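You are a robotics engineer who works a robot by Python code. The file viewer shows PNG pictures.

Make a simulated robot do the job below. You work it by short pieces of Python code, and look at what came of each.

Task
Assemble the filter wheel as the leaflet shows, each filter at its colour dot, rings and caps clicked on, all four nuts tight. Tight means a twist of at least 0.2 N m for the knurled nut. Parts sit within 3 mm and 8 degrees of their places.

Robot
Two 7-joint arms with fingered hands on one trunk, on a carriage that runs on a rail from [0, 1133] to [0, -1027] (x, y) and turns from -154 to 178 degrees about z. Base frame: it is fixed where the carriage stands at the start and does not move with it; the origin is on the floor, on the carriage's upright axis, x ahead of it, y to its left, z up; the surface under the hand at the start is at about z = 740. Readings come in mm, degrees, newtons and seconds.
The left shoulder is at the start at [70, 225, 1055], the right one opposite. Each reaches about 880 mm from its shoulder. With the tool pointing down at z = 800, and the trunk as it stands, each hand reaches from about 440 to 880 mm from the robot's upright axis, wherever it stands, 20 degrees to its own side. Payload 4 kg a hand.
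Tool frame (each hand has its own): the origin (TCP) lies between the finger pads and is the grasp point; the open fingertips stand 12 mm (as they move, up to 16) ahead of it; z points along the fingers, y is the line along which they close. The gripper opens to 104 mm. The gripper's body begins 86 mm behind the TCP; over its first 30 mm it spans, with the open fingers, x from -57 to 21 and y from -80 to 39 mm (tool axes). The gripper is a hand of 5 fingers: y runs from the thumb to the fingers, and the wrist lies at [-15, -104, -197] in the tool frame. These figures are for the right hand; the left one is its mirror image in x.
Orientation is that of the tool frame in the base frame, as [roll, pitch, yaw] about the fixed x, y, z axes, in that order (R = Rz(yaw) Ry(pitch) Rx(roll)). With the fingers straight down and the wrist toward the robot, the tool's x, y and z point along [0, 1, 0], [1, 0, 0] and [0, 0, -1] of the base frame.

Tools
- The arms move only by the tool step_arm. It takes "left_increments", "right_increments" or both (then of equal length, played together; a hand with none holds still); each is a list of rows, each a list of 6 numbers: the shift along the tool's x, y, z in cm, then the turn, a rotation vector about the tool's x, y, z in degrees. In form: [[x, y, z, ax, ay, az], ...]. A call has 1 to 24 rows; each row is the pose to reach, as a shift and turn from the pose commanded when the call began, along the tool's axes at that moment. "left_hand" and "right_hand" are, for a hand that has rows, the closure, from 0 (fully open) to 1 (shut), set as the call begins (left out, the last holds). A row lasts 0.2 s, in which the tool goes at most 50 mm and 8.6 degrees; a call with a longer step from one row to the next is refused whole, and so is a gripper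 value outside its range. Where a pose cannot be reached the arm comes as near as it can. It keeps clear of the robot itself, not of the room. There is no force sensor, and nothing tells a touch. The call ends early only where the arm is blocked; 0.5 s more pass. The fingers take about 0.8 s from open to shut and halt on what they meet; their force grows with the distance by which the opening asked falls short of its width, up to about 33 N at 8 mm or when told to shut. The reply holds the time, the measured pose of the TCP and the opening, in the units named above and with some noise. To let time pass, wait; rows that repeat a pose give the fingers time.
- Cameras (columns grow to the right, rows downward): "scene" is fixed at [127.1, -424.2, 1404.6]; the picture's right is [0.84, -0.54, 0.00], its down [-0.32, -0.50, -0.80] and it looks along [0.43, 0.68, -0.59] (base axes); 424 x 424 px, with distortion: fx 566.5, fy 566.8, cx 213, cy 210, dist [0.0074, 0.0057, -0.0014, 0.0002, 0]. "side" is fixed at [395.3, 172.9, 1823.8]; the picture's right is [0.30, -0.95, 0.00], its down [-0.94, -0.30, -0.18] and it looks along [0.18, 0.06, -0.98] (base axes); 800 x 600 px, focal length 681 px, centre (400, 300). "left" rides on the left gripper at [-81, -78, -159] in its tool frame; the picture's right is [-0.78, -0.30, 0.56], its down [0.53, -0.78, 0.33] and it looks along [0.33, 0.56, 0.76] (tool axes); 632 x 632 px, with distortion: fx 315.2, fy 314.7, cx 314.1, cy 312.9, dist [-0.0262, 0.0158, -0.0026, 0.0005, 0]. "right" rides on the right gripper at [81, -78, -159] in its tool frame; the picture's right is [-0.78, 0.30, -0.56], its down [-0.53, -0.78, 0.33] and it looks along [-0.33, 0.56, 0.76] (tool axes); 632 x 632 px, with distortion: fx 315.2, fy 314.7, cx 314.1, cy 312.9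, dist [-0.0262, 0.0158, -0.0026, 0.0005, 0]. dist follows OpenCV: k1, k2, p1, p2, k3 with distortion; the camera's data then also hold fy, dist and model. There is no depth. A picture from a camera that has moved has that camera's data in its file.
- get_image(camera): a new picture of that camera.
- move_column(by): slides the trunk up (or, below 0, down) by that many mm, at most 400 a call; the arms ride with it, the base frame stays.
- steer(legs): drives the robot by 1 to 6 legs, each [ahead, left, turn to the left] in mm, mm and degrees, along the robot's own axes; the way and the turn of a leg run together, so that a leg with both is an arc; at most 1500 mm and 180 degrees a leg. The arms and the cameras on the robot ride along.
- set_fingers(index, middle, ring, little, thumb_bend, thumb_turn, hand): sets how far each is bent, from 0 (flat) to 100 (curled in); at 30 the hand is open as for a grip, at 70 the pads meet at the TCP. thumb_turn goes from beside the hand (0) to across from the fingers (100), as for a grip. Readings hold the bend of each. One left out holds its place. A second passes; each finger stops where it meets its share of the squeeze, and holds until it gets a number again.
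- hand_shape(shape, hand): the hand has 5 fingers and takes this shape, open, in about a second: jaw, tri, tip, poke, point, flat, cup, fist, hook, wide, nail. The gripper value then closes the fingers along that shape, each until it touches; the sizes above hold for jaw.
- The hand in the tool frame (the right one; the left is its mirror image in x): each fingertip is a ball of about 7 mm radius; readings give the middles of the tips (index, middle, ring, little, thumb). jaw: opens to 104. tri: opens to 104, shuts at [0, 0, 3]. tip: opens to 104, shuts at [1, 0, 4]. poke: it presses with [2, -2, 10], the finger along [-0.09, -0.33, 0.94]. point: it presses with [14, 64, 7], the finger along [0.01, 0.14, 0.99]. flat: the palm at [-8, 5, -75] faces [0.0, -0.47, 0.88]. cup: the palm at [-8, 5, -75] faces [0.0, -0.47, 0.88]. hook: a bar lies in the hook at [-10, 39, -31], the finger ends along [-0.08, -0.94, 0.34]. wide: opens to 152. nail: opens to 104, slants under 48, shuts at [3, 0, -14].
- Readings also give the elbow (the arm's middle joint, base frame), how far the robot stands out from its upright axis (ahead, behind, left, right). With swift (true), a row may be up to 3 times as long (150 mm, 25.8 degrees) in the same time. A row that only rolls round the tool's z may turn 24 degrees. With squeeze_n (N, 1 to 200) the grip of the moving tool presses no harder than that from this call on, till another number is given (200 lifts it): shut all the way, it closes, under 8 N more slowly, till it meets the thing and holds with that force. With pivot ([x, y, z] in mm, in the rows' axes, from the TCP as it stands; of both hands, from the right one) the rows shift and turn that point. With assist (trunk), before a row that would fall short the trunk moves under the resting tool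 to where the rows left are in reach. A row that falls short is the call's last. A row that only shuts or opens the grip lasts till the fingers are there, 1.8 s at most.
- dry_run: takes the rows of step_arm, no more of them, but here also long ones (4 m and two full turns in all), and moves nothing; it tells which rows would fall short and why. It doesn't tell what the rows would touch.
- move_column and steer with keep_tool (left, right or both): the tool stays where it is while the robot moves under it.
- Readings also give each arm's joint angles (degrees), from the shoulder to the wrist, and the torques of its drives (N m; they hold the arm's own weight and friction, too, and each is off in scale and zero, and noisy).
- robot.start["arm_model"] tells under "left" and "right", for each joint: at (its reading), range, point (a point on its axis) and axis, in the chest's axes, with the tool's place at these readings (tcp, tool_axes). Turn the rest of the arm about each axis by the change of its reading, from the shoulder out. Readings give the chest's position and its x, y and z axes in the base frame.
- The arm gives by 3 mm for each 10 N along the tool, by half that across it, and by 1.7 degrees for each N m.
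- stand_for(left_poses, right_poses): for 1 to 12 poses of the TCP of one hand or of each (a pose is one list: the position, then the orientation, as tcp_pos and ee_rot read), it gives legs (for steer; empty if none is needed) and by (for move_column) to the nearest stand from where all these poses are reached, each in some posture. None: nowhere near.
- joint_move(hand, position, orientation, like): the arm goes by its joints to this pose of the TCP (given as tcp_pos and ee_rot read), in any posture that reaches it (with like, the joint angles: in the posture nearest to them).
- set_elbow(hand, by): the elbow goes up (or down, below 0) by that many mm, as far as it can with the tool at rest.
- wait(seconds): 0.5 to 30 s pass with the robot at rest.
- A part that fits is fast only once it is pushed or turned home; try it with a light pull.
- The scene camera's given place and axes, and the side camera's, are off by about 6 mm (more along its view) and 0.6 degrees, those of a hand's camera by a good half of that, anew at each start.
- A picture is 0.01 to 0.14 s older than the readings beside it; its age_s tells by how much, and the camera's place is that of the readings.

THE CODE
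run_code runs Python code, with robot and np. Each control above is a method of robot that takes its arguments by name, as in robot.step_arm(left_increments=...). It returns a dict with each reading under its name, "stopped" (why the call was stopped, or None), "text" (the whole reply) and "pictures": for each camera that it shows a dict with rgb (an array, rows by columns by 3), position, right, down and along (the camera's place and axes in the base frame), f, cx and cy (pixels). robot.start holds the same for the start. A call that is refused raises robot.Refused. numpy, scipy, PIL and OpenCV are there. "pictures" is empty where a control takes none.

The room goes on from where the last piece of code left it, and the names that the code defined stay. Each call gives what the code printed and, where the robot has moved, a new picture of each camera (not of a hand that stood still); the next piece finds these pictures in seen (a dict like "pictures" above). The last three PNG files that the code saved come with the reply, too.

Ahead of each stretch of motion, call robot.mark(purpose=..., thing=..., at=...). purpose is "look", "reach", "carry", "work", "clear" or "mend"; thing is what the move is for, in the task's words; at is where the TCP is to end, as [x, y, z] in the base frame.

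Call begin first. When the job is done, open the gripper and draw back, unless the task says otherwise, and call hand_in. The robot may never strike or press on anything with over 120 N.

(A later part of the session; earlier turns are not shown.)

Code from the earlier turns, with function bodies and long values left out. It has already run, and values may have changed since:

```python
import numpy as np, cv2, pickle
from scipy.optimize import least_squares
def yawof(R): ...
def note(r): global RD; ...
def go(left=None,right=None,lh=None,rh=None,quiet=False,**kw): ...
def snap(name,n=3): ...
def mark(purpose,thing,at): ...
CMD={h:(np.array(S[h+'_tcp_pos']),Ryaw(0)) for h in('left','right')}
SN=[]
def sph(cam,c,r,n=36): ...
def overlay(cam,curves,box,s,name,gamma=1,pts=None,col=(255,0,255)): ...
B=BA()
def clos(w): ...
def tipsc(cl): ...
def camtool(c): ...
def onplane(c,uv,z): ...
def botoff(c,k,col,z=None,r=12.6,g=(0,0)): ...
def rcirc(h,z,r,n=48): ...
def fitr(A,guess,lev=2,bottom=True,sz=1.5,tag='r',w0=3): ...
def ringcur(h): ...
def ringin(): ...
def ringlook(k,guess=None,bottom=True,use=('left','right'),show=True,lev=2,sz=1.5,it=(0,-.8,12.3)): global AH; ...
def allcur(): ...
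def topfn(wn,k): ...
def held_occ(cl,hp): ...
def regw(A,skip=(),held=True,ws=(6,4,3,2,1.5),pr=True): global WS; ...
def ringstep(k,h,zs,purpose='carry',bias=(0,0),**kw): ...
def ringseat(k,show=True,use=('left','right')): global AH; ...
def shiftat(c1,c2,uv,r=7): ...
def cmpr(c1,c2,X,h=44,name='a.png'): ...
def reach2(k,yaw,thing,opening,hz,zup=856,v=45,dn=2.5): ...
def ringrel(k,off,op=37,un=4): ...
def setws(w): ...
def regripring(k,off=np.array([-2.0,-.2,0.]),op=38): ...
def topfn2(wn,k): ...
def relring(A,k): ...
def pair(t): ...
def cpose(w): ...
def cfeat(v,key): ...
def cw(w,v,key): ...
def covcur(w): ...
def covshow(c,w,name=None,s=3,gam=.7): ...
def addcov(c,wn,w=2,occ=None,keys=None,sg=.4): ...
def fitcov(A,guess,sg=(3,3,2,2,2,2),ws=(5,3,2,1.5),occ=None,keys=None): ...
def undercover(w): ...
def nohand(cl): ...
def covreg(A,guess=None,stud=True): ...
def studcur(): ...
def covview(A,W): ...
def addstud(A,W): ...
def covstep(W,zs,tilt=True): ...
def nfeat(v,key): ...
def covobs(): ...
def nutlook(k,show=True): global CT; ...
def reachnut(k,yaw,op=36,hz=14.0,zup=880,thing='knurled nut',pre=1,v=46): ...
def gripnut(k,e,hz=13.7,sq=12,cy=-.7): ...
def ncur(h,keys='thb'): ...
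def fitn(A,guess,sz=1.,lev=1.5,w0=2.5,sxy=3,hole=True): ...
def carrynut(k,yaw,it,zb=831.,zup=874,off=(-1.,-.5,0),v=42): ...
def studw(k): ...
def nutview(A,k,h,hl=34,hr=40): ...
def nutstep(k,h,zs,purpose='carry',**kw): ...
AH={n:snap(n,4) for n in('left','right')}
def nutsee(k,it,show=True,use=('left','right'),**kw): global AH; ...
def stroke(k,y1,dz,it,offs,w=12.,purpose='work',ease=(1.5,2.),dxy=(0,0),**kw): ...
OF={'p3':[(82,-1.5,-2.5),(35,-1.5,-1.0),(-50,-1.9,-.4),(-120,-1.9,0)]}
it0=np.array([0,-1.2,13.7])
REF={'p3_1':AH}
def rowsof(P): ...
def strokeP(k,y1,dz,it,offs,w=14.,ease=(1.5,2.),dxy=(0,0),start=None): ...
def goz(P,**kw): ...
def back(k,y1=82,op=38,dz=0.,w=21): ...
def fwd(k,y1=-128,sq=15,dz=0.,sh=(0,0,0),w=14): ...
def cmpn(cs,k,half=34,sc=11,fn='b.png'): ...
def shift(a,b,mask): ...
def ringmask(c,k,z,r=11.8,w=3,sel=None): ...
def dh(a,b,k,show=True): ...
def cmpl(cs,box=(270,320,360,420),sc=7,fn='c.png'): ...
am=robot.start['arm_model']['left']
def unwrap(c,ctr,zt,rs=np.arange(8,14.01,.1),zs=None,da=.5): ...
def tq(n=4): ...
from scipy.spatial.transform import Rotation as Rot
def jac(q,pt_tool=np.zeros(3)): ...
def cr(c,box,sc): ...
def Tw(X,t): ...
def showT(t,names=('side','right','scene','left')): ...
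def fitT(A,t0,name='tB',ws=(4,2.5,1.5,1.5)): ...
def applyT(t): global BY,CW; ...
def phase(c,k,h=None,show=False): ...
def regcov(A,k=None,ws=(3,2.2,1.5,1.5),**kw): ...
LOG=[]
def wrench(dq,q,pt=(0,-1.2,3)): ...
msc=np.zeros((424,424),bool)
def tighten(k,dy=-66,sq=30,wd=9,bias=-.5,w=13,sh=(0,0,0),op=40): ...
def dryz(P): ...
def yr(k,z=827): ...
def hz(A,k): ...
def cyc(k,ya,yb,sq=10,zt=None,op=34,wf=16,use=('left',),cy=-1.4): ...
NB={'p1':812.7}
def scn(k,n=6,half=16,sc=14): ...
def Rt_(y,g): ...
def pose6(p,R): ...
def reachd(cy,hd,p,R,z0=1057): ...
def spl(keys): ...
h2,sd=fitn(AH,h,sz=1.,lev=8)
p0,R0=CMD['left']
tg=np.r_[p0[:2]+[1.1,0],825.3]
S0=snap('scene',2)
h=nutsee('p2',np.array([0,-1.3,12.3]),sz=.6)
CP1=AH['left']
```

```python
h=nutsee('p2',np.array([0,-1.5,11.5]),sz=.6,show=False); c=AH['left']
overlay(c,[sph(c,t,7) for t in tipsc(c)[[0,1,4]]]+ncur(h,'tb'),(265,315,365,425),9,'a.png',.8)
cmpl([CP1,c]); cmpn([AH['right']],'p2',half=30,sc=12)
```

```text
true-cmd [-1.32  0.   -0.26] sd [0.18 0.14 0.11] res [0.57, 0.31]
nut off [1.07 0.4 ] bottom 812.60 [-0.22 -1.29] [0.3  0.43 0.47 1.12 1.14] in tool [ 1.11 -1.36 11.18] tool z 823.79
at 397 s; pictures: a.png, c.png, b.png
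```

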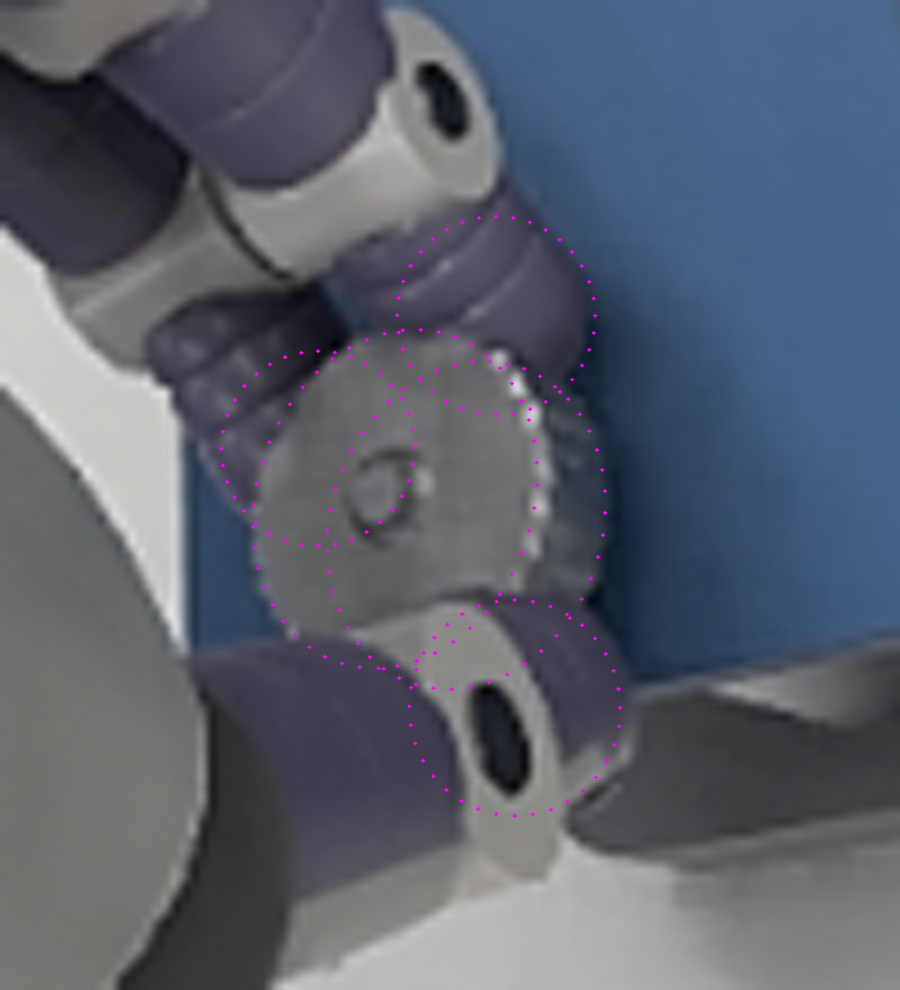

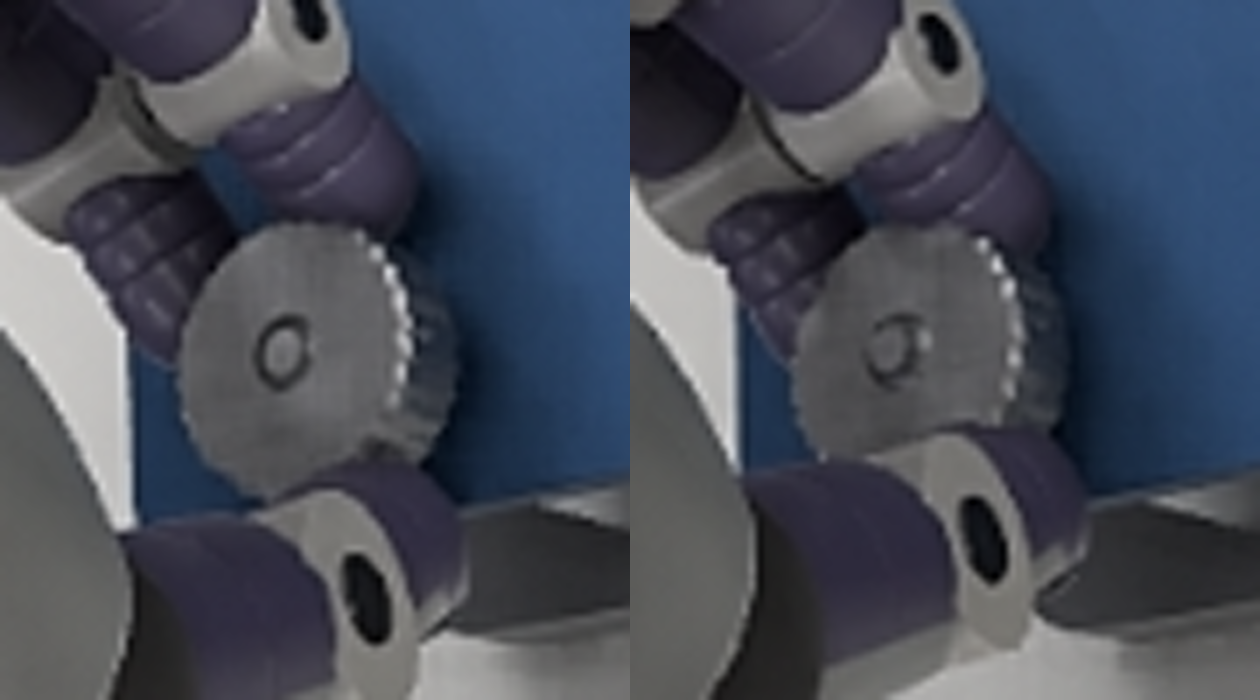

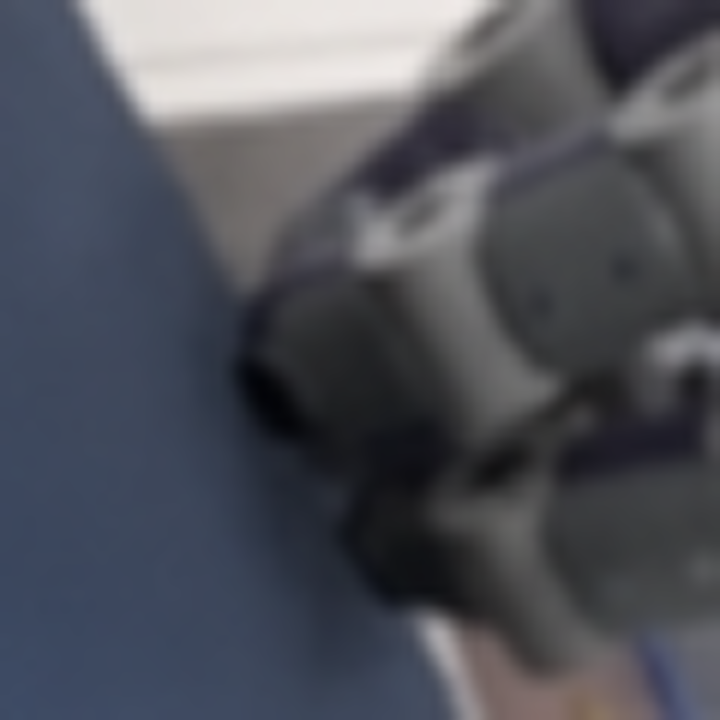

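```python
def fwd(k,y1=-128,sq=15,dz=0.,sh=(0,0,0),w=14,wd=13.5,nh=2):
    p0,R0=CMD['left']; p1=p0+R0@np.array(sh,float)
    P=strokeP(k,y1,dz,it0,OF[k],w=w,start=(p1,R0)); mark('work','knurled nut',P[-1][0]); goz([(p1,R0)]*nh+P,lh=clos(wd),squeeze_n=sq)
    print(RD['left_fingertips'][:2],RD['left_fingertips'][4],RD['left_joint torques'])
OF['p2']=[(86,-1.1,-1.5),(30,-1.6,-1.3),(-40,-2.,-1.2),(-111,-2.,-.8)]
for i in range(2):
    cyc('p2',86,-110,zt=825.1-.3*i,wf=15,sq=15,use=('left','right'))
cmpn([a['right'] for a in REF['p2']],'p2',half=18,sc=8)
```

```text
left t 399.7 cmd [702.9  -36.89 824.05] yaw 86.0 meas-cmd [-1.9  -0.81  0.35] rot [ 0.1  -0.01  0.1 ] w 33.7 stopped None
true-cmd [-0.16 -1.04  0.83] sd [0.22 0.28 0.22] res [0.43, 0.35]
nut off [0.95 0.27] bottom 812.64 [-0.8   0.15] [0.26 0.28 0.28 0.96 0.95] in tool [ 0.04 -1.45 12.24] tool z 824.89
left t 404.3 cmd [703.31 -39.9  824.27] yaw -110.0 meas-cmd [-2.21 -0.9  -0.37] rot [-0.13 -0.06 -0.2 ] w 15.2 stopped None
[[-8.4, 12.8, 4.1], [8.4, 12.2, 4.4]] [0.2, -18.0, 2.9] [22.23, -1.2, 2.11, 2.23, 1.14, -0.5, 0.14]
base shift [0.06 0.04]
left t 407.3 cmd [702.9  -36.89 824.27] yaw 86.0 meas-cmd [-1.2  -1.01  0.33] rot [ 0.11  0.19 -0.1 ] w 33.5 stopped None
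true-cmd [ 0.18 -0.98  0.11] sd [0.22 0.28 0.22] res [0.41, 0.29]
nut off [0.66 0.71] bottom 811.65 [-0.58  0.42] [0.26 0.29 0.28 1.01 0.97] in tool [ 0.65 -1.09 12.72] tool z 824.38
left t 412.0 cmd [703.31 -39.9  824.69] yaw -110.0 meas-cmd [-2.71 -2.1   0.31] rot [0.22 0.03 0.1 ] w 12.3 stopped None
[[-9.5, 12.0, 3.5], [8.5, 12.3, 2.4]] [-0.4, -16.8, 2.7] [22.77, -0.42, 1.91, 1.51, 0.8, -0.09, 0.0]
base shift [0.03 0.  ]
at 412 s; pictures: scene, left, side, b.png
```

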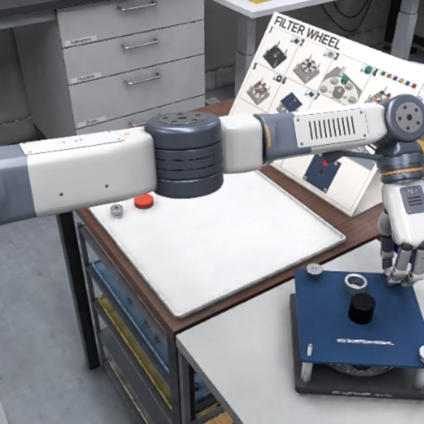

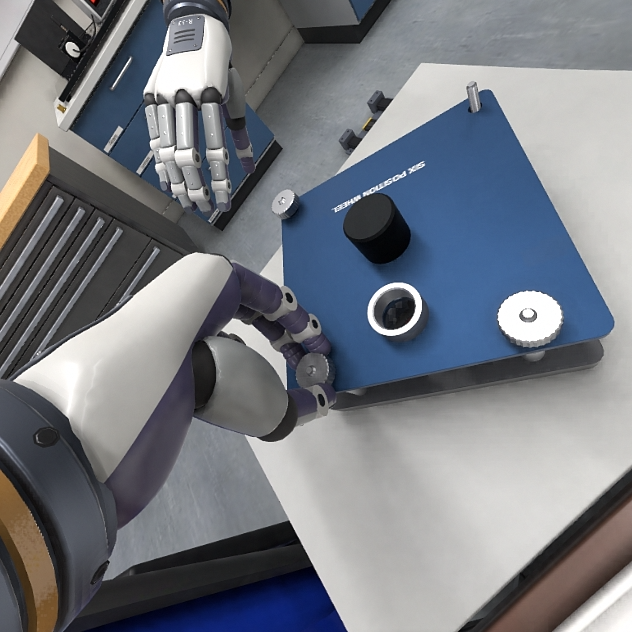

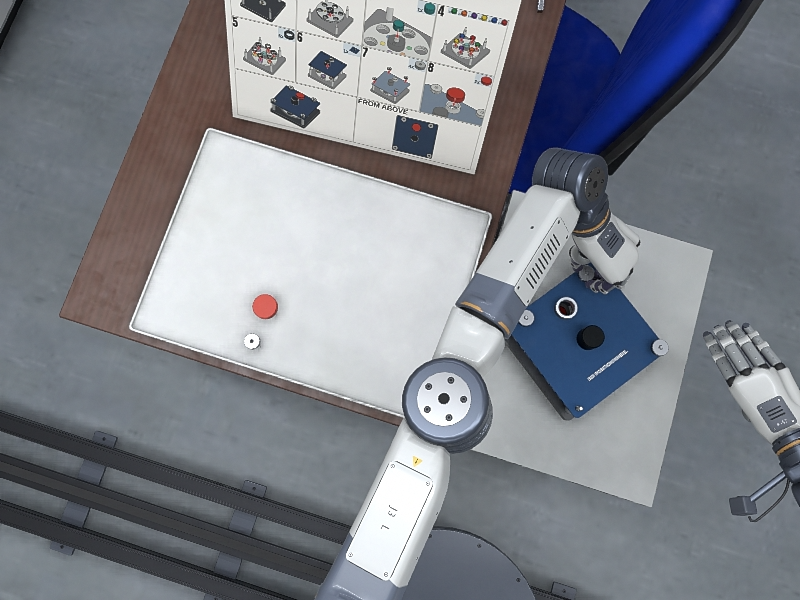

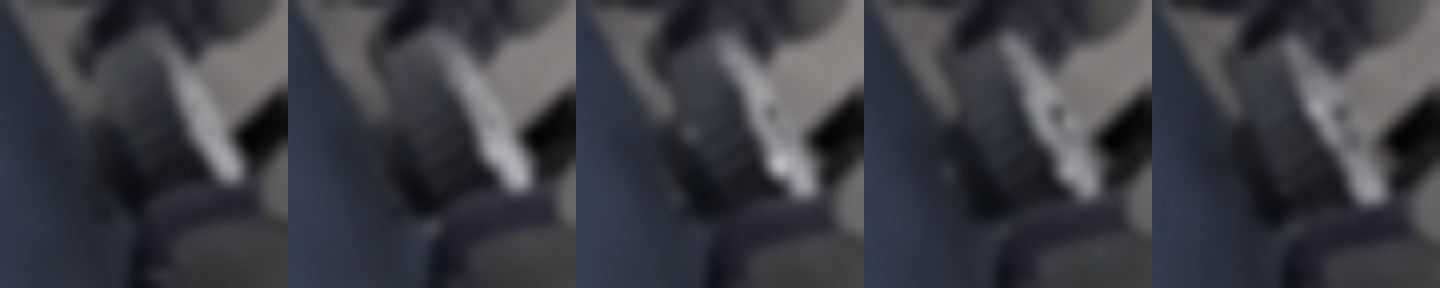

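```python
back('p2',y1=86,op=34,w=22)
h=nutsee('p2',np.array([0,-1.3,13.6]),sz=.5,show=False); REF['p2'].append(AH); p,R=camtool(AH['left']); e=R.T@(h[:3]-p)
print('phase',phase(AH['left'],'p2')[:2])
fwd('p2',y1=-4,sq=30,dz=0,sh=np.r_[e[0],e[1]+1.4,p[2]-824.2],w=14,wd=11)
STEPS=[]
def stepread(k):
    r=dict(RD); c=snap('left',1); regcov({'left':c},pr=False); p,R=camtool(c)
    hh,_=fitn({'left':c},np.r_[B.v[k]+NOFF.get(k,0),811.2,0,0],sz=.15); ph,a_,u=phase(c,k,hh); STEPS.append((r,c,u))
    print('yaw %.0f phase %.1f (%.1f) w %.1f'%(yawof(CMD['left'][1]),ph,a_,r['left_gripper_width']),'nut in tool',(R.T@(hh[:3]-p)).round(1),r['left_fingertips'][:2],r['left_fingertips'][4],r['left_joint torques'])
NOFF={'p2':np.array([.8,.3])}
stepread('p2')
```

```text
left t 415.1 cmd [702.9  -36.89 824.69] yaw 86.0 meas-cmd [-1.8  -0.61 -2.19] rot [ 0.09 -0.11 -0.1 ] w 32.7 stopped None
true-cmd [-0.44 -0.7  -0.09] sd [0.22 0.28 0.22] res [0.51, 0.29]
nut off [0.7  0.63] bottom 811.12 [-1.16  0.89] [0.27 0.29 0.28 1.   0.99] in tool [ 0.02 -1.42 13.48] tool z 824.60
phase (np.float64(3.6718893677842823), np.float64(2.4347122289073737))
left t 418.2 cmd [704.71 -38.41 824.29] yaw -4.0 meas-cmd [-4.81 -0.79 -1.49] rot [ 0.2  -0.01  0.4 ] w 16.9 stopped None
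[[-9.7, 14.6, 2.6], [10.1, 14.1, 1.5]] [1.4, -15.4, 2.3] [21.19, 0.89, 8.29, -2.01, -1.53, 1.04, 0.11]
yaw -4 phase 9.2 (5.4) w 16.9 nut in tool [-0.4  1.2 11.5] [[-9.7, 14.6, 2.6], [10.1, 14.1, 1.5]] [1.4, -15.4, 2.3] [21.19, 0.89, 8.29, -2.01, -1.53, 1.04, 0.11]
at 418 s; pictures: scene, left, side
```

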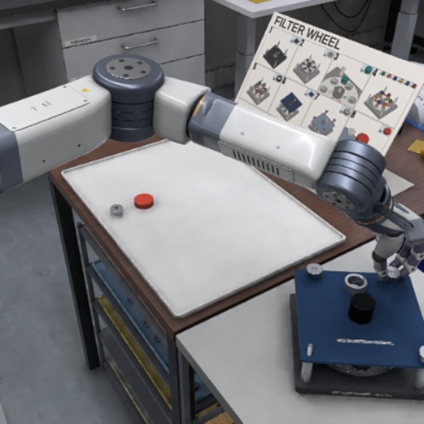

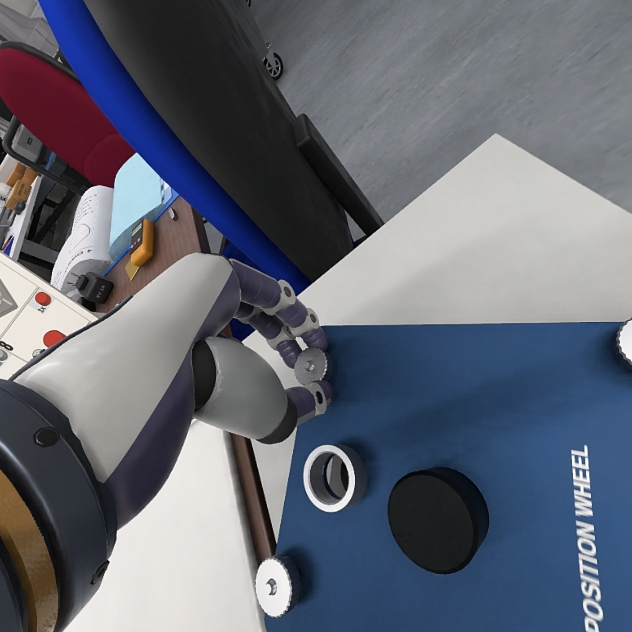

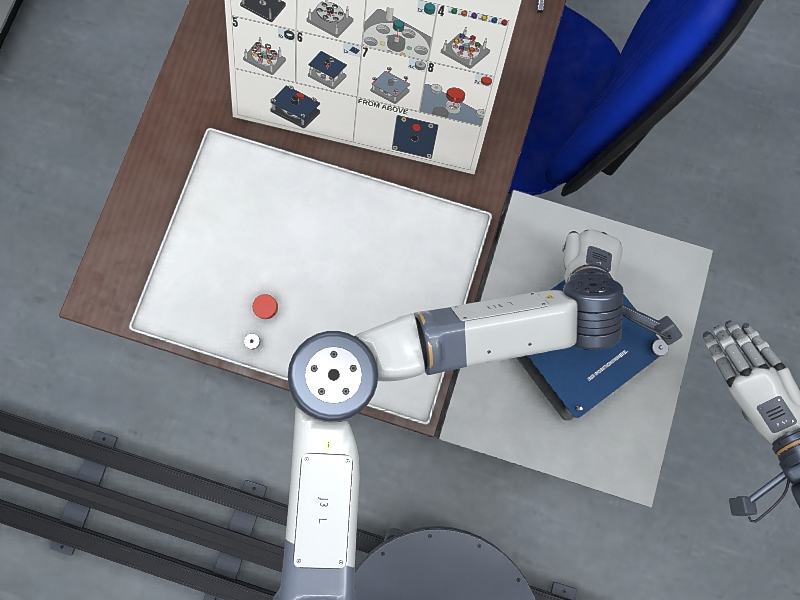

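```python
def stepz(k,dy,it_=None,w=9,dz=0,**kw):
    P=strokeP(k,yawof(CMD['left'][1])+dy,dz,it0 if it_ is None else it_,OF[k],w=w,ease=(1,1)); mark('work','knurled nut',P[-1][0])
    rr=rowsof(P); t=robot.dry_run(left_increments=rr)['text']; assert 'short' not in t,t
    r=robot.step_arm(left_increments=rr,**kw); CMD['left']=(np.array(P[-1][0],float),P[-1][1]); note(r); assert not r['stopped']
    print('t',r['time_s'],'meas-cmd',(np.array(r['left_tcp_pos'])-P[-1][0]).round(1),end=' '); stepread(k)
for i in range(3):
    stepz('p2',-18)
    if RD['left_fingertips'][4][0]<-5 or RD['left_fingertips'][1][0]>13: break
cmpl([s[1] for s in STEPS],box=(280,325,350,410),sc=5)
```

```text
t 419.2 meas-cmd [-4.5 -0.1 -1.5] yaw -22 phase 3.7 (4.2) w 16.9 nut in tool [-0.2  1.1 11.6] [[-9.7, 14.6, 2.6], [10.1, 14.1, 1.5]] [1.4, -15.4, 2.3] [20.79, -0.24, 8.75, -1.85, -1.01, 1.49, 0.04]
t 420.3 meas-cmd [-2.5 -0.2 -1.8] yaw -40 phase 8.5 (7.2) w 16.9 nut in tool [-0.1  1.1 11.9] [[-9.7, 14.6, 2.6], [10.1, 14.1, 1.5]] [1.4, -15.4, 2.3] [20.57, -0.46, 8.57, -1.16, -0.4, 1.91, 0.0]
t 421.5 meas-cmd [-1.2  2.  -1.9] yaw -58 phase 11.9 (5.9) w 16.9 nut in tool [-0.4  0.7 11.7] [[-9.7, 14.6, 2.6], [8.8, 14.5, 1.9]] [1.4, -15.4, 2.3] [20.67, -1.31, 8.08, 0.01, 0.19, 1.65, 0.0]
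at 421 s; pictures: scene, left, side, c.png
```

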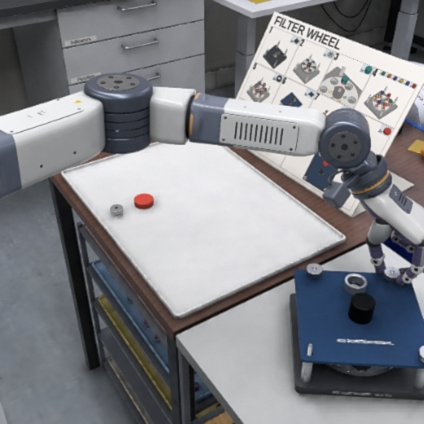

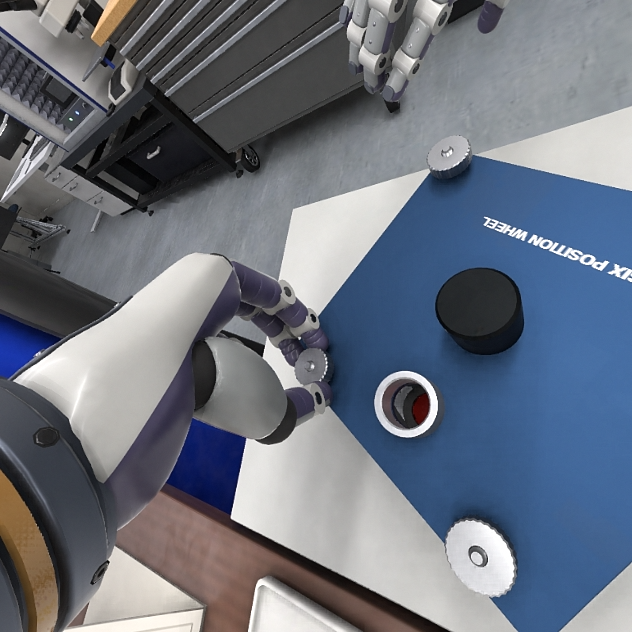

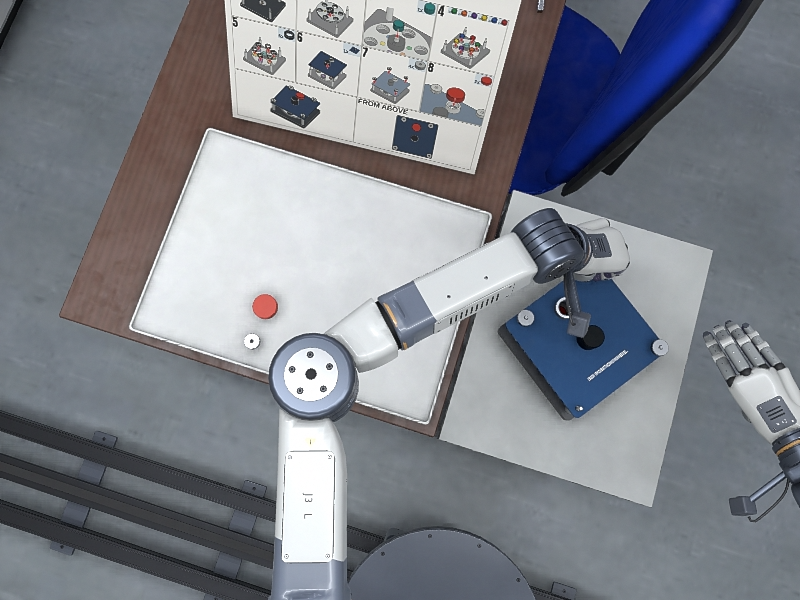

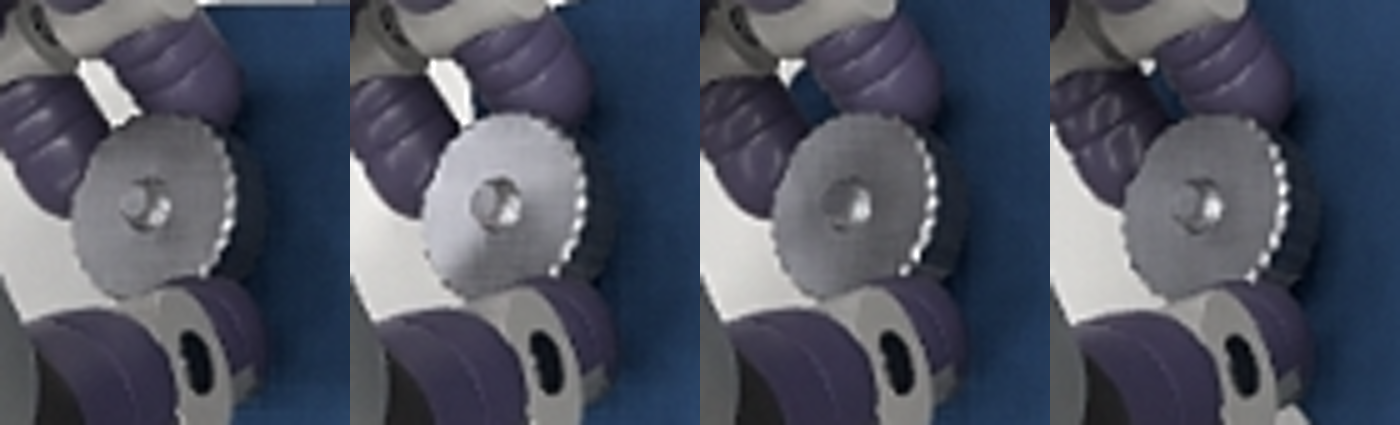

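```python
for i in range(3):
    stepz('p2',-17.5)
    if RD['left_fingertips'][4][0]<-5 or RD['left_fingertips'][1][0]>13: break
cmpl([s[1] for s in STEPS[-4:]],box=(280,325,350,410),sc=5)
```

```text
t 422.6 meas-cmd [-0.9  2.1 -1.8] yaw -76 phase 7.2 (5.3) w 17.0 nut in tool [ 0.   1.2 12.2] [[-9.7, 14.6, 2.6], [8.8, 14.5, 1.9]] [1.4, -15.4, 2.3] [21.91, -1.97, 7.02, 1.47, 0.92, 0.97, 0.05]
t 423.6 meas-cmd [-0.4  2.1 -2. ] yaw -93 phase 0.2 (2.9) w 17.0 nut in tool [ 0.1  1.2 12.1] [[-9.7, 14.6, 2.6], [8.8, 14.5, 1.9]] [1.4, -15.4, 2.3] [20.5, -2.42, 5.44, 2.51, 1.33, 0.05, 0.12]
t 424.6 meas-cmd [-0.1  0.6 -1.7] yaw -111 phase 0.1 (4.2) w 17.8 nut in tool [ 0.2  0.9 12. ] [[-7.3, 14.7, 2.5], [8.8, 14.5, 1.9]] [-0.5, -16.4, 1.5] [22.06, -2.74, 1.95, 2.15, 1.25, -1.05, 0.18]
at 425 s; pictures: scene, left, side, c.png
```

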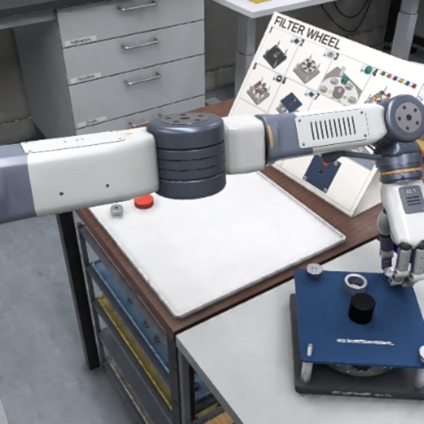

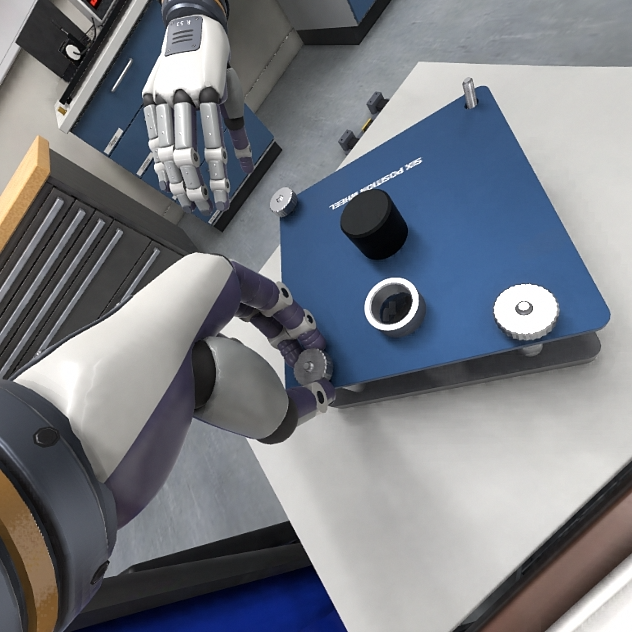

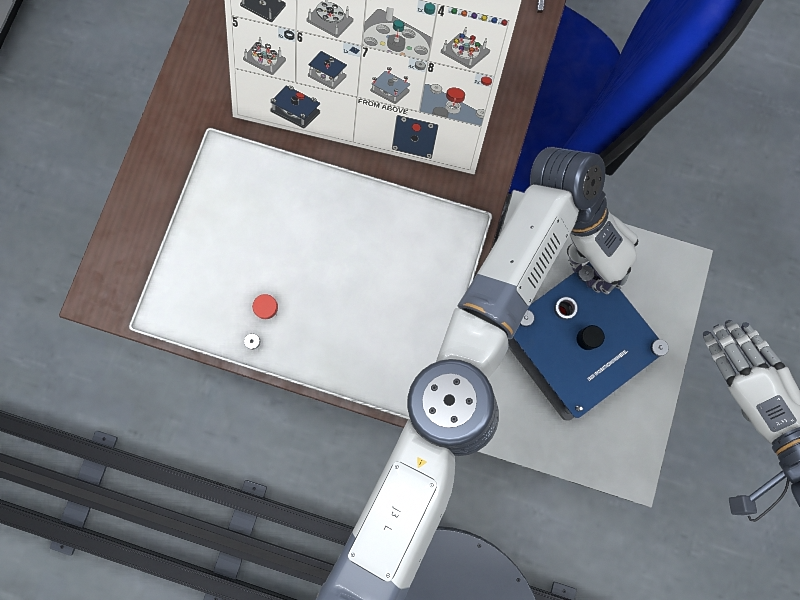

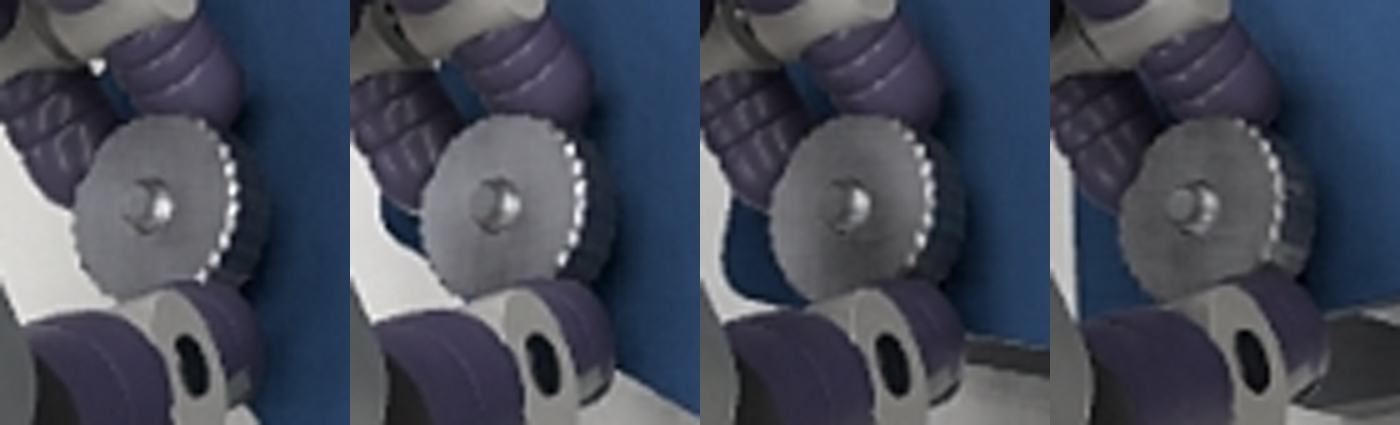

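```python
def frames(q):
    A=np.eye(3); t=np.zeros(3); ax=[];pt=[];Rs=[]
    for i in range(7):
        a=A@np.array(am['axis'][i]); p=A@np.array(am['point'][i])+t; ax.append(a); pt.append(p/1000)
        Ri=Rot.from_rotvec(a*np.radians(q[i]-am['at'][i])).as_matrix(); A=Ri@A; t=Ri@(t-p)+p; Rs.append(A)
    return ax,pt,Rs
def regr(r):
    ax,pt,Rs=frames(r['left_joint angles']); g=np.array(r['chest axes'])@np.array([0,0,9.81]); Y=np.zeros((7,28))
    for i in range(7):
        for j in range(i,7):
            Y[i,4*j]=ax[i]@np.cross(pt[j]-pt[i],g)
            for k in range(3): Y[i,4*j+1+k]=ax[i]@np.cross(Rs[j][:,k],g)
    return Y
rds={}
for c_ in SN: rds[c_.rd['time_s']]=c_.rd
for r in LOG: rds[r['time_s']]=r
T_=sorted(rds); RR_=[rds[t_] for t_ in T_]; YY=np.array([regr(r) for r in RR_]); TT=np.array([r['left_joint torques'] for r in RR_])
wd_=np.array([r['left_gripper_width'] for r in RR_]); zz_=np.array([r['left_tcp_pos'][2] for r in RR_]); Tn=np.array(T_)
fr=np.where(Tn>250,(wd_>31)|(zz_>840),(wd_>38)|(zz_>830))&~((Tn>205)&(Tn<236))
SG=np.array([.7,.35,.35,.25,.1,.1,.04])
def pred(x,Y): return (Y@x[:28])*(1+x[28:35])+x[35:42]
x0=np.r_[np.tile([1,0,0,0],7),np.zeros(14)]
sol=least_squares(lambda x:np.r_[((pred(x,YY[fr])-TT[fr])/SG).ravel(),(x-x0)/np.r_[np.tile([1,.1,.1,.1],7),[.08]*7,SG*2]],x0,loss='soft_l1'); GX=sol.x
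res=TT-pred(GX,YY); print(fr.sum(),'sd',res[fr].std(0),'scale',GX[28:35],'bias',GX[35:42],'mass',GX[:28:4])
def gauge(r,pt=(0,-1.2,3)):
    d=(np.array(r['left_joint torques'])-pred(GX,regr(r)))/(1+GX[28:35])
    J,_,_=jac(r['left_joint angles'],np.array(pt,float)); sg=res[fr].std(0); A=J/sg[:,None]; Pr=np.diag(1/np.array([10,10,10,.05,.04,2])**2)
    C=np.linalg.inv(A.T@A+Pr); return C@A.T@(d/sg),np.sqrt(C[5,5])
for t_,r,f_ in zip(T_,RR_,fr):
    if t_>256 and r['left_tcp_pos'][2]>815:
        W,s=gauge(r); print(t_,'open' if r['left_gripper_width']>30 else '    ','yaw %4.0f'%((r['left_ee_rot'][2]-90+180)%360-180),'w',r['left_gripper_width'],'F',W[:3].round(1),'Mz %.2f'%W[5],'+-%.2f'%s)
```

```text
55 sd [0.64 0.34 0.39 0.28 0.13 0.08 0.03] scale [ 0.02 -0.06  0.   -0.02 -0.01  0.07 -0.  ] bias [ 0.26  0.16  0.02 -0.32 -0.1   0.05  0.02] mass [1.   1.   1.11 1.34 1.16 0.79 0.97]
258.7      yaw  -94 w 14.3 F [-0.   0.4  1.9] Mz 0.08 +-0.05
261.2 open yaw   82 w 39.4 F [0.1 0.4 0.3] Mz 0.02 +-0.05
265.4      yaw -128 w 15.4 F [-1.7  0.6 -0.4] Mz 0.08 +-0.05
268.4 open yaw   82 w 38.7 F [-0.2 -0.1  0.8] Mz 0.08 +-0.05
273.2      yaw -128 w 15.3 F [ 3.1  2.2 -0.1] Mz 0.08 +-0.05
276.1 open yaw   82 w 38.8 F [0.1 0.2 0.6] Mz -0.03 +-0.05
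281.5      yaw -128 w 15.5 F [0.2 4.6 0. ] Mz 0.06 +-0.05
284.5 open yaw   82 w 39.3 F [ 0.1  0.1 -0.7] Mz 0.04 +-0.05
289.5      yaw -128 w 18.7 F [-0.4  2.3 -0.1] Mz 0.05 +-0.05
292.5 open yaw   82 w 38.9 F [ 0.2 -0.2  0.2] Mz 0.06 +-0.05
297.4      yaw -128 w 16.9 F [-1.6  3.2 -0.1] Mz 0.15 +-0.05
299.4 open yaw  -30 w 37.4 F [-0.1 -0.6  0.3] Mz 0.05 +-0.05
301.9      yaw  -55 w 13.7 F [ 3.2  2.1 -0.5] Mz 0.08 +-0.05
303.4      yaw  -85 w 12.2 F [ 2.3  0.8 -1.1] Mz 0.28 +-0.05
305.6      yaw  -86 w 0.0 F [ 8.9 -5.1  0.9] Mz -0.05 +-0.05
307.1      yaw  -85 w 0.0 F [-0.2  0.5  0.5] Mz 0.02 +-0.05
310.9 open yaw  -20 w 39.9 F [ 0.1 -0.3 -0.2] Mz -0.04 +-0.05
314.0      yaw  -86 w 9.8 F [-6.7  0.7 -1.3] Mz 0.06 +-0.05
315.6 open yaw  -86 w 42.5 F [-0.4  0.1 -0.2] Mz 0.00 +-0.05
317.4      yaw -127 w 13.5 F [ 1.   0.4 -0.1] Mz 0.15 +-0.05
318.9 open yaw -127 w 39.3 F [ 0.1 -0.2 -0.2] Mz 0.00 +-0.05
329.5      yaw  128 w 17.0 F [-0.3 -0.5 -0.3] Mz -0.01 +-0.05
330.0      yaw  128 w 17.0 F [ 0.2 -0.1  0.6] Mz -0.03 +-0.05
331.3      yaw  128 w 17.0 F [ 2.8 -0.8  1.2] Mz 0.04 +-0.05
336.4      yaw -156 w 17.3 F [1.3 1.8 2.9] Mz 0.07 +-0.05
340.1 open yaw  128 w 34.1 F [-0.4 -0.1 -0.1] Mz -0.02 +-0.05
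345.0      yaw -156 w 16.1 F [1.7 0.8 0.8] Mz -0.02 +-0.05
348.7 open yaw  128 w 36.4 F [-0.   0.2  0.1] Mz 0.05 +-0.05
354.9      yaw -156 w 16.1 F [ 1.3 -0.1  0.1] Mz -0.02 +-0.05
358.9 open yaw  130 w 34.5 F [-0.2  0.3  0.2] Mz 0.07 +-0.05
363.9      yaw -160 w 13.0 F [-0.6 -1.2 -0.5] Mz -0.02 +-0.05
373.5      yaw   85 w 16.9 F [-0.3  0.1  0.8] Mz -0.02 +-0.05
374.1      yaw   85 w 16.6 F [0.7 0.6 1.7] Mz -0.00 +-0.05
375.4      yaw   85 w 15.9 F [1.9 0.9 2.2] Mz 0.08 +-0.05
376.7 open yaw   85 w 32.1 F [-0.  -0.4 -0.1] Mz 0.00 +-0.05
380.9      yaw -110 w 18.0 F [-5.4  0.8  2.6] Mz -0.01 +-0.05
383.7 open yaw   86 w 35.1 F [ 0.1  0.2 -0.2] Mz 0.00 +-0.05
388.8      yaw -110 w 14.3 F [ 0.7 -1.4 -0.4] Mz -0.01 +-0.05
391.8 open yaw   86 w 33.8 F [-0.1  0.1  0.2] Mz 0.03 +-0.05
396.5      yaw -110 w 9.2 F [-1.8  0.5  0.7] Mz -0.02 +-0.05
399.7 open yaw   86 w 33.7 F [0.2 0.1 0.3] Mz -0.04 +-0.05
404.3      yaw -110 w 15.2 F [-2.   2.3 -0.5] Mz -0.01 +-0.05
407.3 open yaw   86 w 33.5 F [ 0.4 -0.1 -0.8] Mz 0.08 +-0.05
412.0      yaw -110 w 12.3 F [-0.2  0.7 -0.3] Mz 0.05 +-0.05
415.1 open yaw   86 w 32.7 F [ 0.4 -0.1  0.5] Mz -0.03 +-0.05
418.2      yaw   -4 w 16.9 F [-0.7  5.7 -0.4] Mz 0.02 +-0.05
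419.2      yaw  -22 w 16.9 F [-0.   5.7  0. ] Mz 0.06 +-0.05
420.3      yaw  -40 w 16.9 F [0.8 5.4 0.3] Mz 0.06 +-0.05
421.5      yaw  -58 w 16.9 F [0.5 4.1 0.4] Mz 0.06 +-0.05
422.6      yaw  -75 w 17.0 F [-1.1  3.1 -0.6] Mz 0.07 +-0.05
423.6      yaw  -93 w 17.0 F [-2.7  3.6  0.8] Mz 0.05 +-0.05
424.6      yaw -110 w 17.8 F [-3.9  4.  -0.1] Mz 0.05 +-0.05
at 425 s; pictures: none, as the robot has not moved
```

```python
def stepread(k):
    r=dict(RD); c=snap('left',1); regcov({'left':c},pr=False); p,R=camtool(c)
    hh,_=fitn({'left':c},np.r_[B.v[k]+NOFF.get(k,0),811.2,0,0],sz=.15); ph,a_,u=phase(c,k,hh); STEPS.append((r,c,u)); W,s=gauge(r)
    print('yaw %.0f phase %.1f (%.1f) w %.1f'%(yawof(CMD['left'][1]),ph,a_,r['left_gripper_width']),'nut',(R.T@(hh[:3]-p)).round(1),r['left_fingertips'][:2],r['left_fingertips'][4],'F',W[:3].round(1),'Mz %.2f'%W[5]); return W
for i in range(2):
    note(robot.wait(seconds=.7)); W=stepread('p2')
    if np.linalg.norm(W[:2])>7.5: break
cmpl([s[1] for s in STEPS[-4:]],box=(280,325,350,410),sc=5)
```

```text
yaw -111 phase 8.9 (2.6) w 17.6 nut [ 0.4  0.7 12. ] [[-7.3, 14.7, 2.5], [8.8, 14.5, 1.9]] [-0.5, -16.4, 1.5] F [-3.4  4.6 -0.1] Mz 0.06
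yaw -111 phase 6.5 (3.9) w 17.6 nut [ 0.8  0.9 12. ] [[-8.5, 15.5, 3.0], [9.1, 15.3, 2.6]] [1.2, -16.0, 2.2] F [-2.3  3.5 -0.6] Mz 0.03
at 426 s; pictures: scene, side, c.png
```

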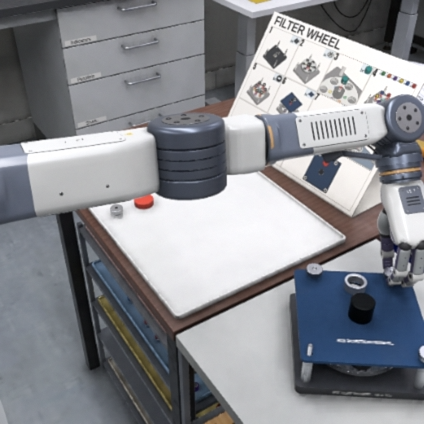

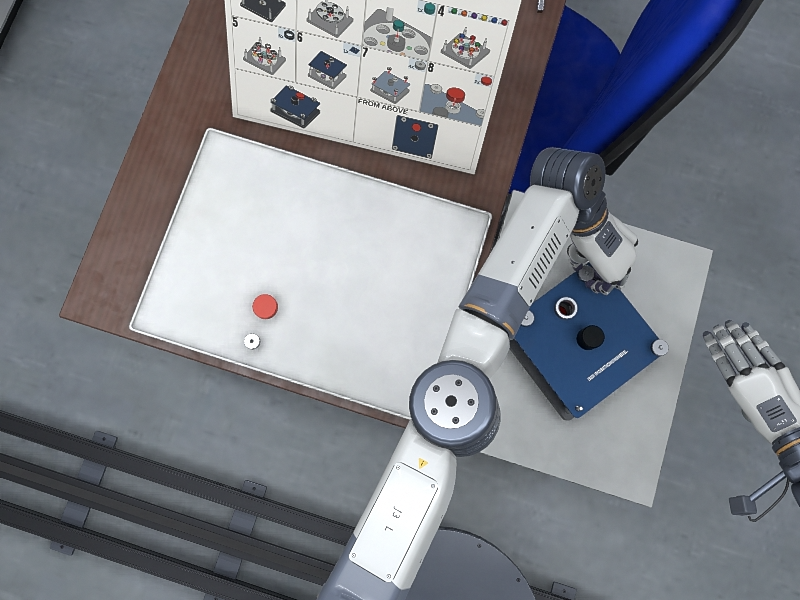

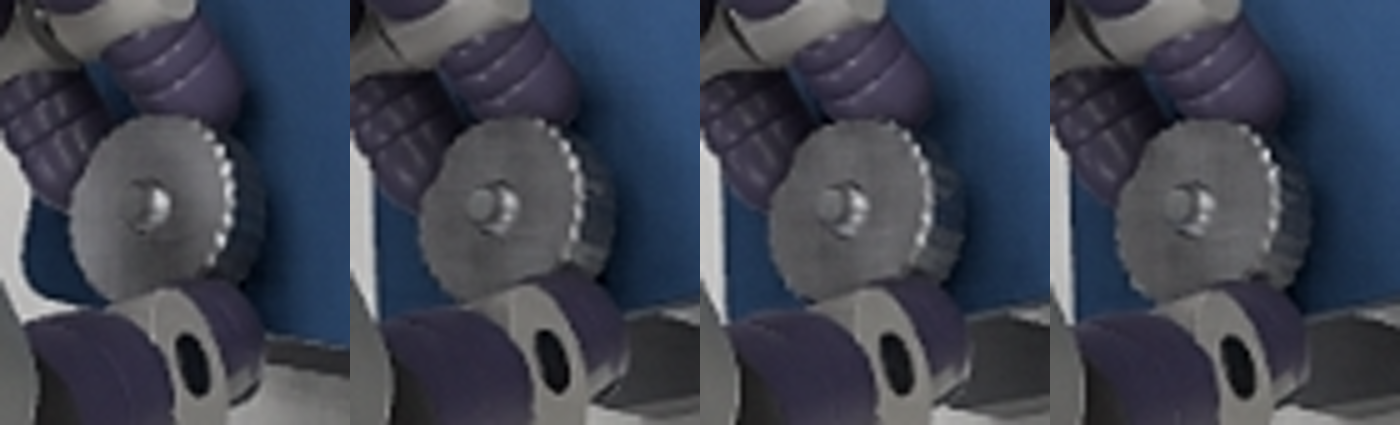

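```python
back('p2',y1=86,op=34,w=22,dz=.4)
h=nutsee('p2',np.array([0,-1.3,13.6]),sz=.5,show=False); REF['p2'].append(AH); p,R=camtool(AH['left']); e=R.T@(h[:3]-p)
print('phase',phase(AH['left'],'p2')[:2]); cmpn([a['right'] for a in REF['p2'][-4:]],'p2',half=18,sc=10)
ITS=np.array([0,-1.2,13.])
fwd('p2',y1=56,sq=200,dz=0,sh=np.r_[e[0],e[1]+1.2,p[2]-824.0],w=12,wd=8,nh=3)
W=stepread('p2')
```

```text
left t 429.3 cmd [702.9  -36.89 824.69] yaw 86.0 meas-cmd [-0.7  -1.11 -0.69] rot [-0.02 -0.3   0.1 ] w 35.6 stopped None
true-cmd [-0.44 -1.28  0.15] sd [0.22 0.29 0.22] res [0.43, 0.3]
nut off [1.02 0.22] bottom 811.07 [-1.5   0.23] [0.26 0.29 0.29 1.04 0.97] in tool [-0.25 -1.22 13.76] tool z 824.83
phase (np.float64(3.7476763906465322), np.float64(1.806765207729908))
left t 431.7 cmd [703.76 -37.19 823.85] yaw 56.0 meas-cmd [-4.56 -0.21 -0.55] rot [0.14 0.03 0.2 ] w 15.5 stopped None
[[-9.6, 14.7, 3.1], [8.4, 12.1, 2.2]] [1.0, -16.0, 1.6] [22.84, 1.16, 5.24, -1.79, -1.86, 1.0, 0.29]
yaw 56 phase 6.2 (1.5) w 15.5 nut [-2.3  0.6 12.4] [[-9.6, 14.7, 3.1], [8.4, 12.1, 2.2]] [1.0, -16.0, 1.6] F [-6.7  3.5  0.7] Mz 0.03
at 432 s; pictures: scene, left, side, b.png
```

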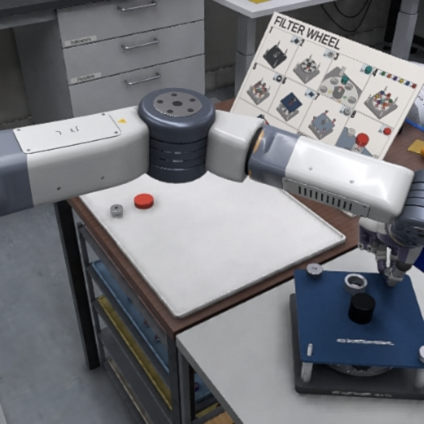

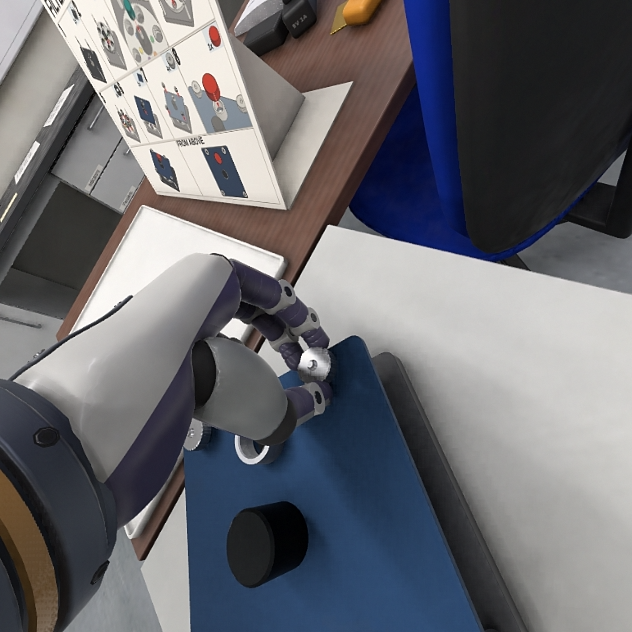

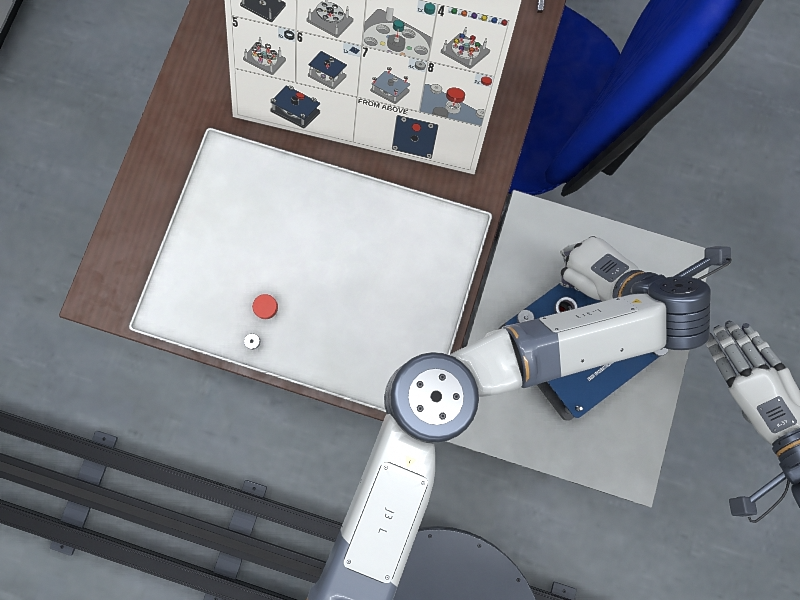

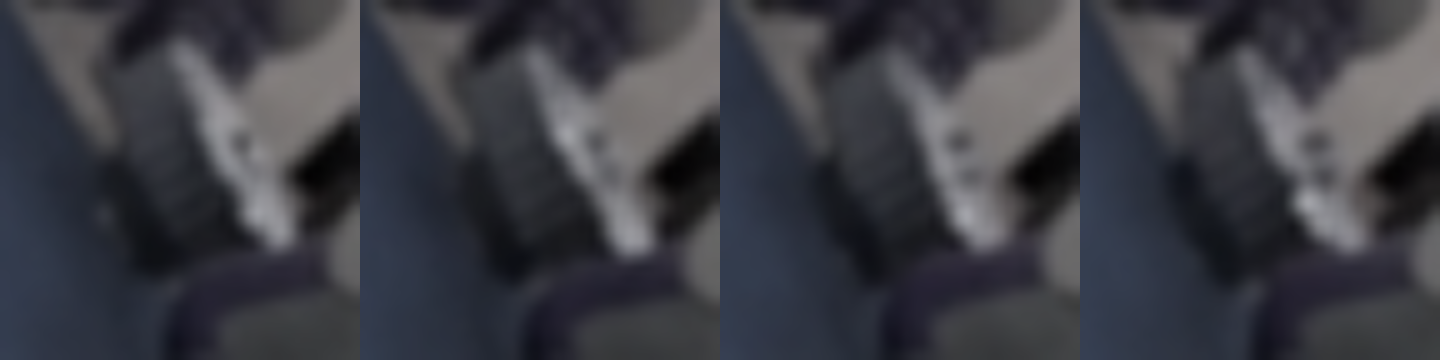

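```python
def stepz(k,dy,it_=None,w=11,dz=0,**kw):
    P=strokeP(k,yawof(CMD['left'][1])+dy,dz,it0 if it_ is None else it_,OF[k],w=w,ease=(1,1)); mark('work','knurled nut',P[-1][0])
    rr=rowsof(P); t=robot.dry_run(left_increments=rr)['text']; assert 'short' not in t,t
    r=robot.step_arm(left_increments=rr,**kw); CMD['left']=(np.array(P[-1][0],float),P[-1][1]); note(r); assert not r['stopped']
    print('t',r['time_s'],end=' '); return stepread(k)
W=stepz('p2',-30,it_=np.array([-.3,-.2,13]))
cmpl([s[1] for s in STEPS[-2:]],box=(280,325,350,410),sc=8); print(shift(S0,snap('scene',1),msc))
```

```text
t 433.0 yaw 26 phase 7.4 (1.6) w 15.1 nut [-5.   0.7  9.5] [[-10.2, 16.1, 3.5], [9.3, 9.6, 2.3]] [-2.2, -16.0, 1.5] F [-6.7  2.4  0.7] Mz 0.09
(array([-0.01,  0.01]), np.float64(2.4070713267450548))
at 433 s; pictures: scene, left, side, c.png
```

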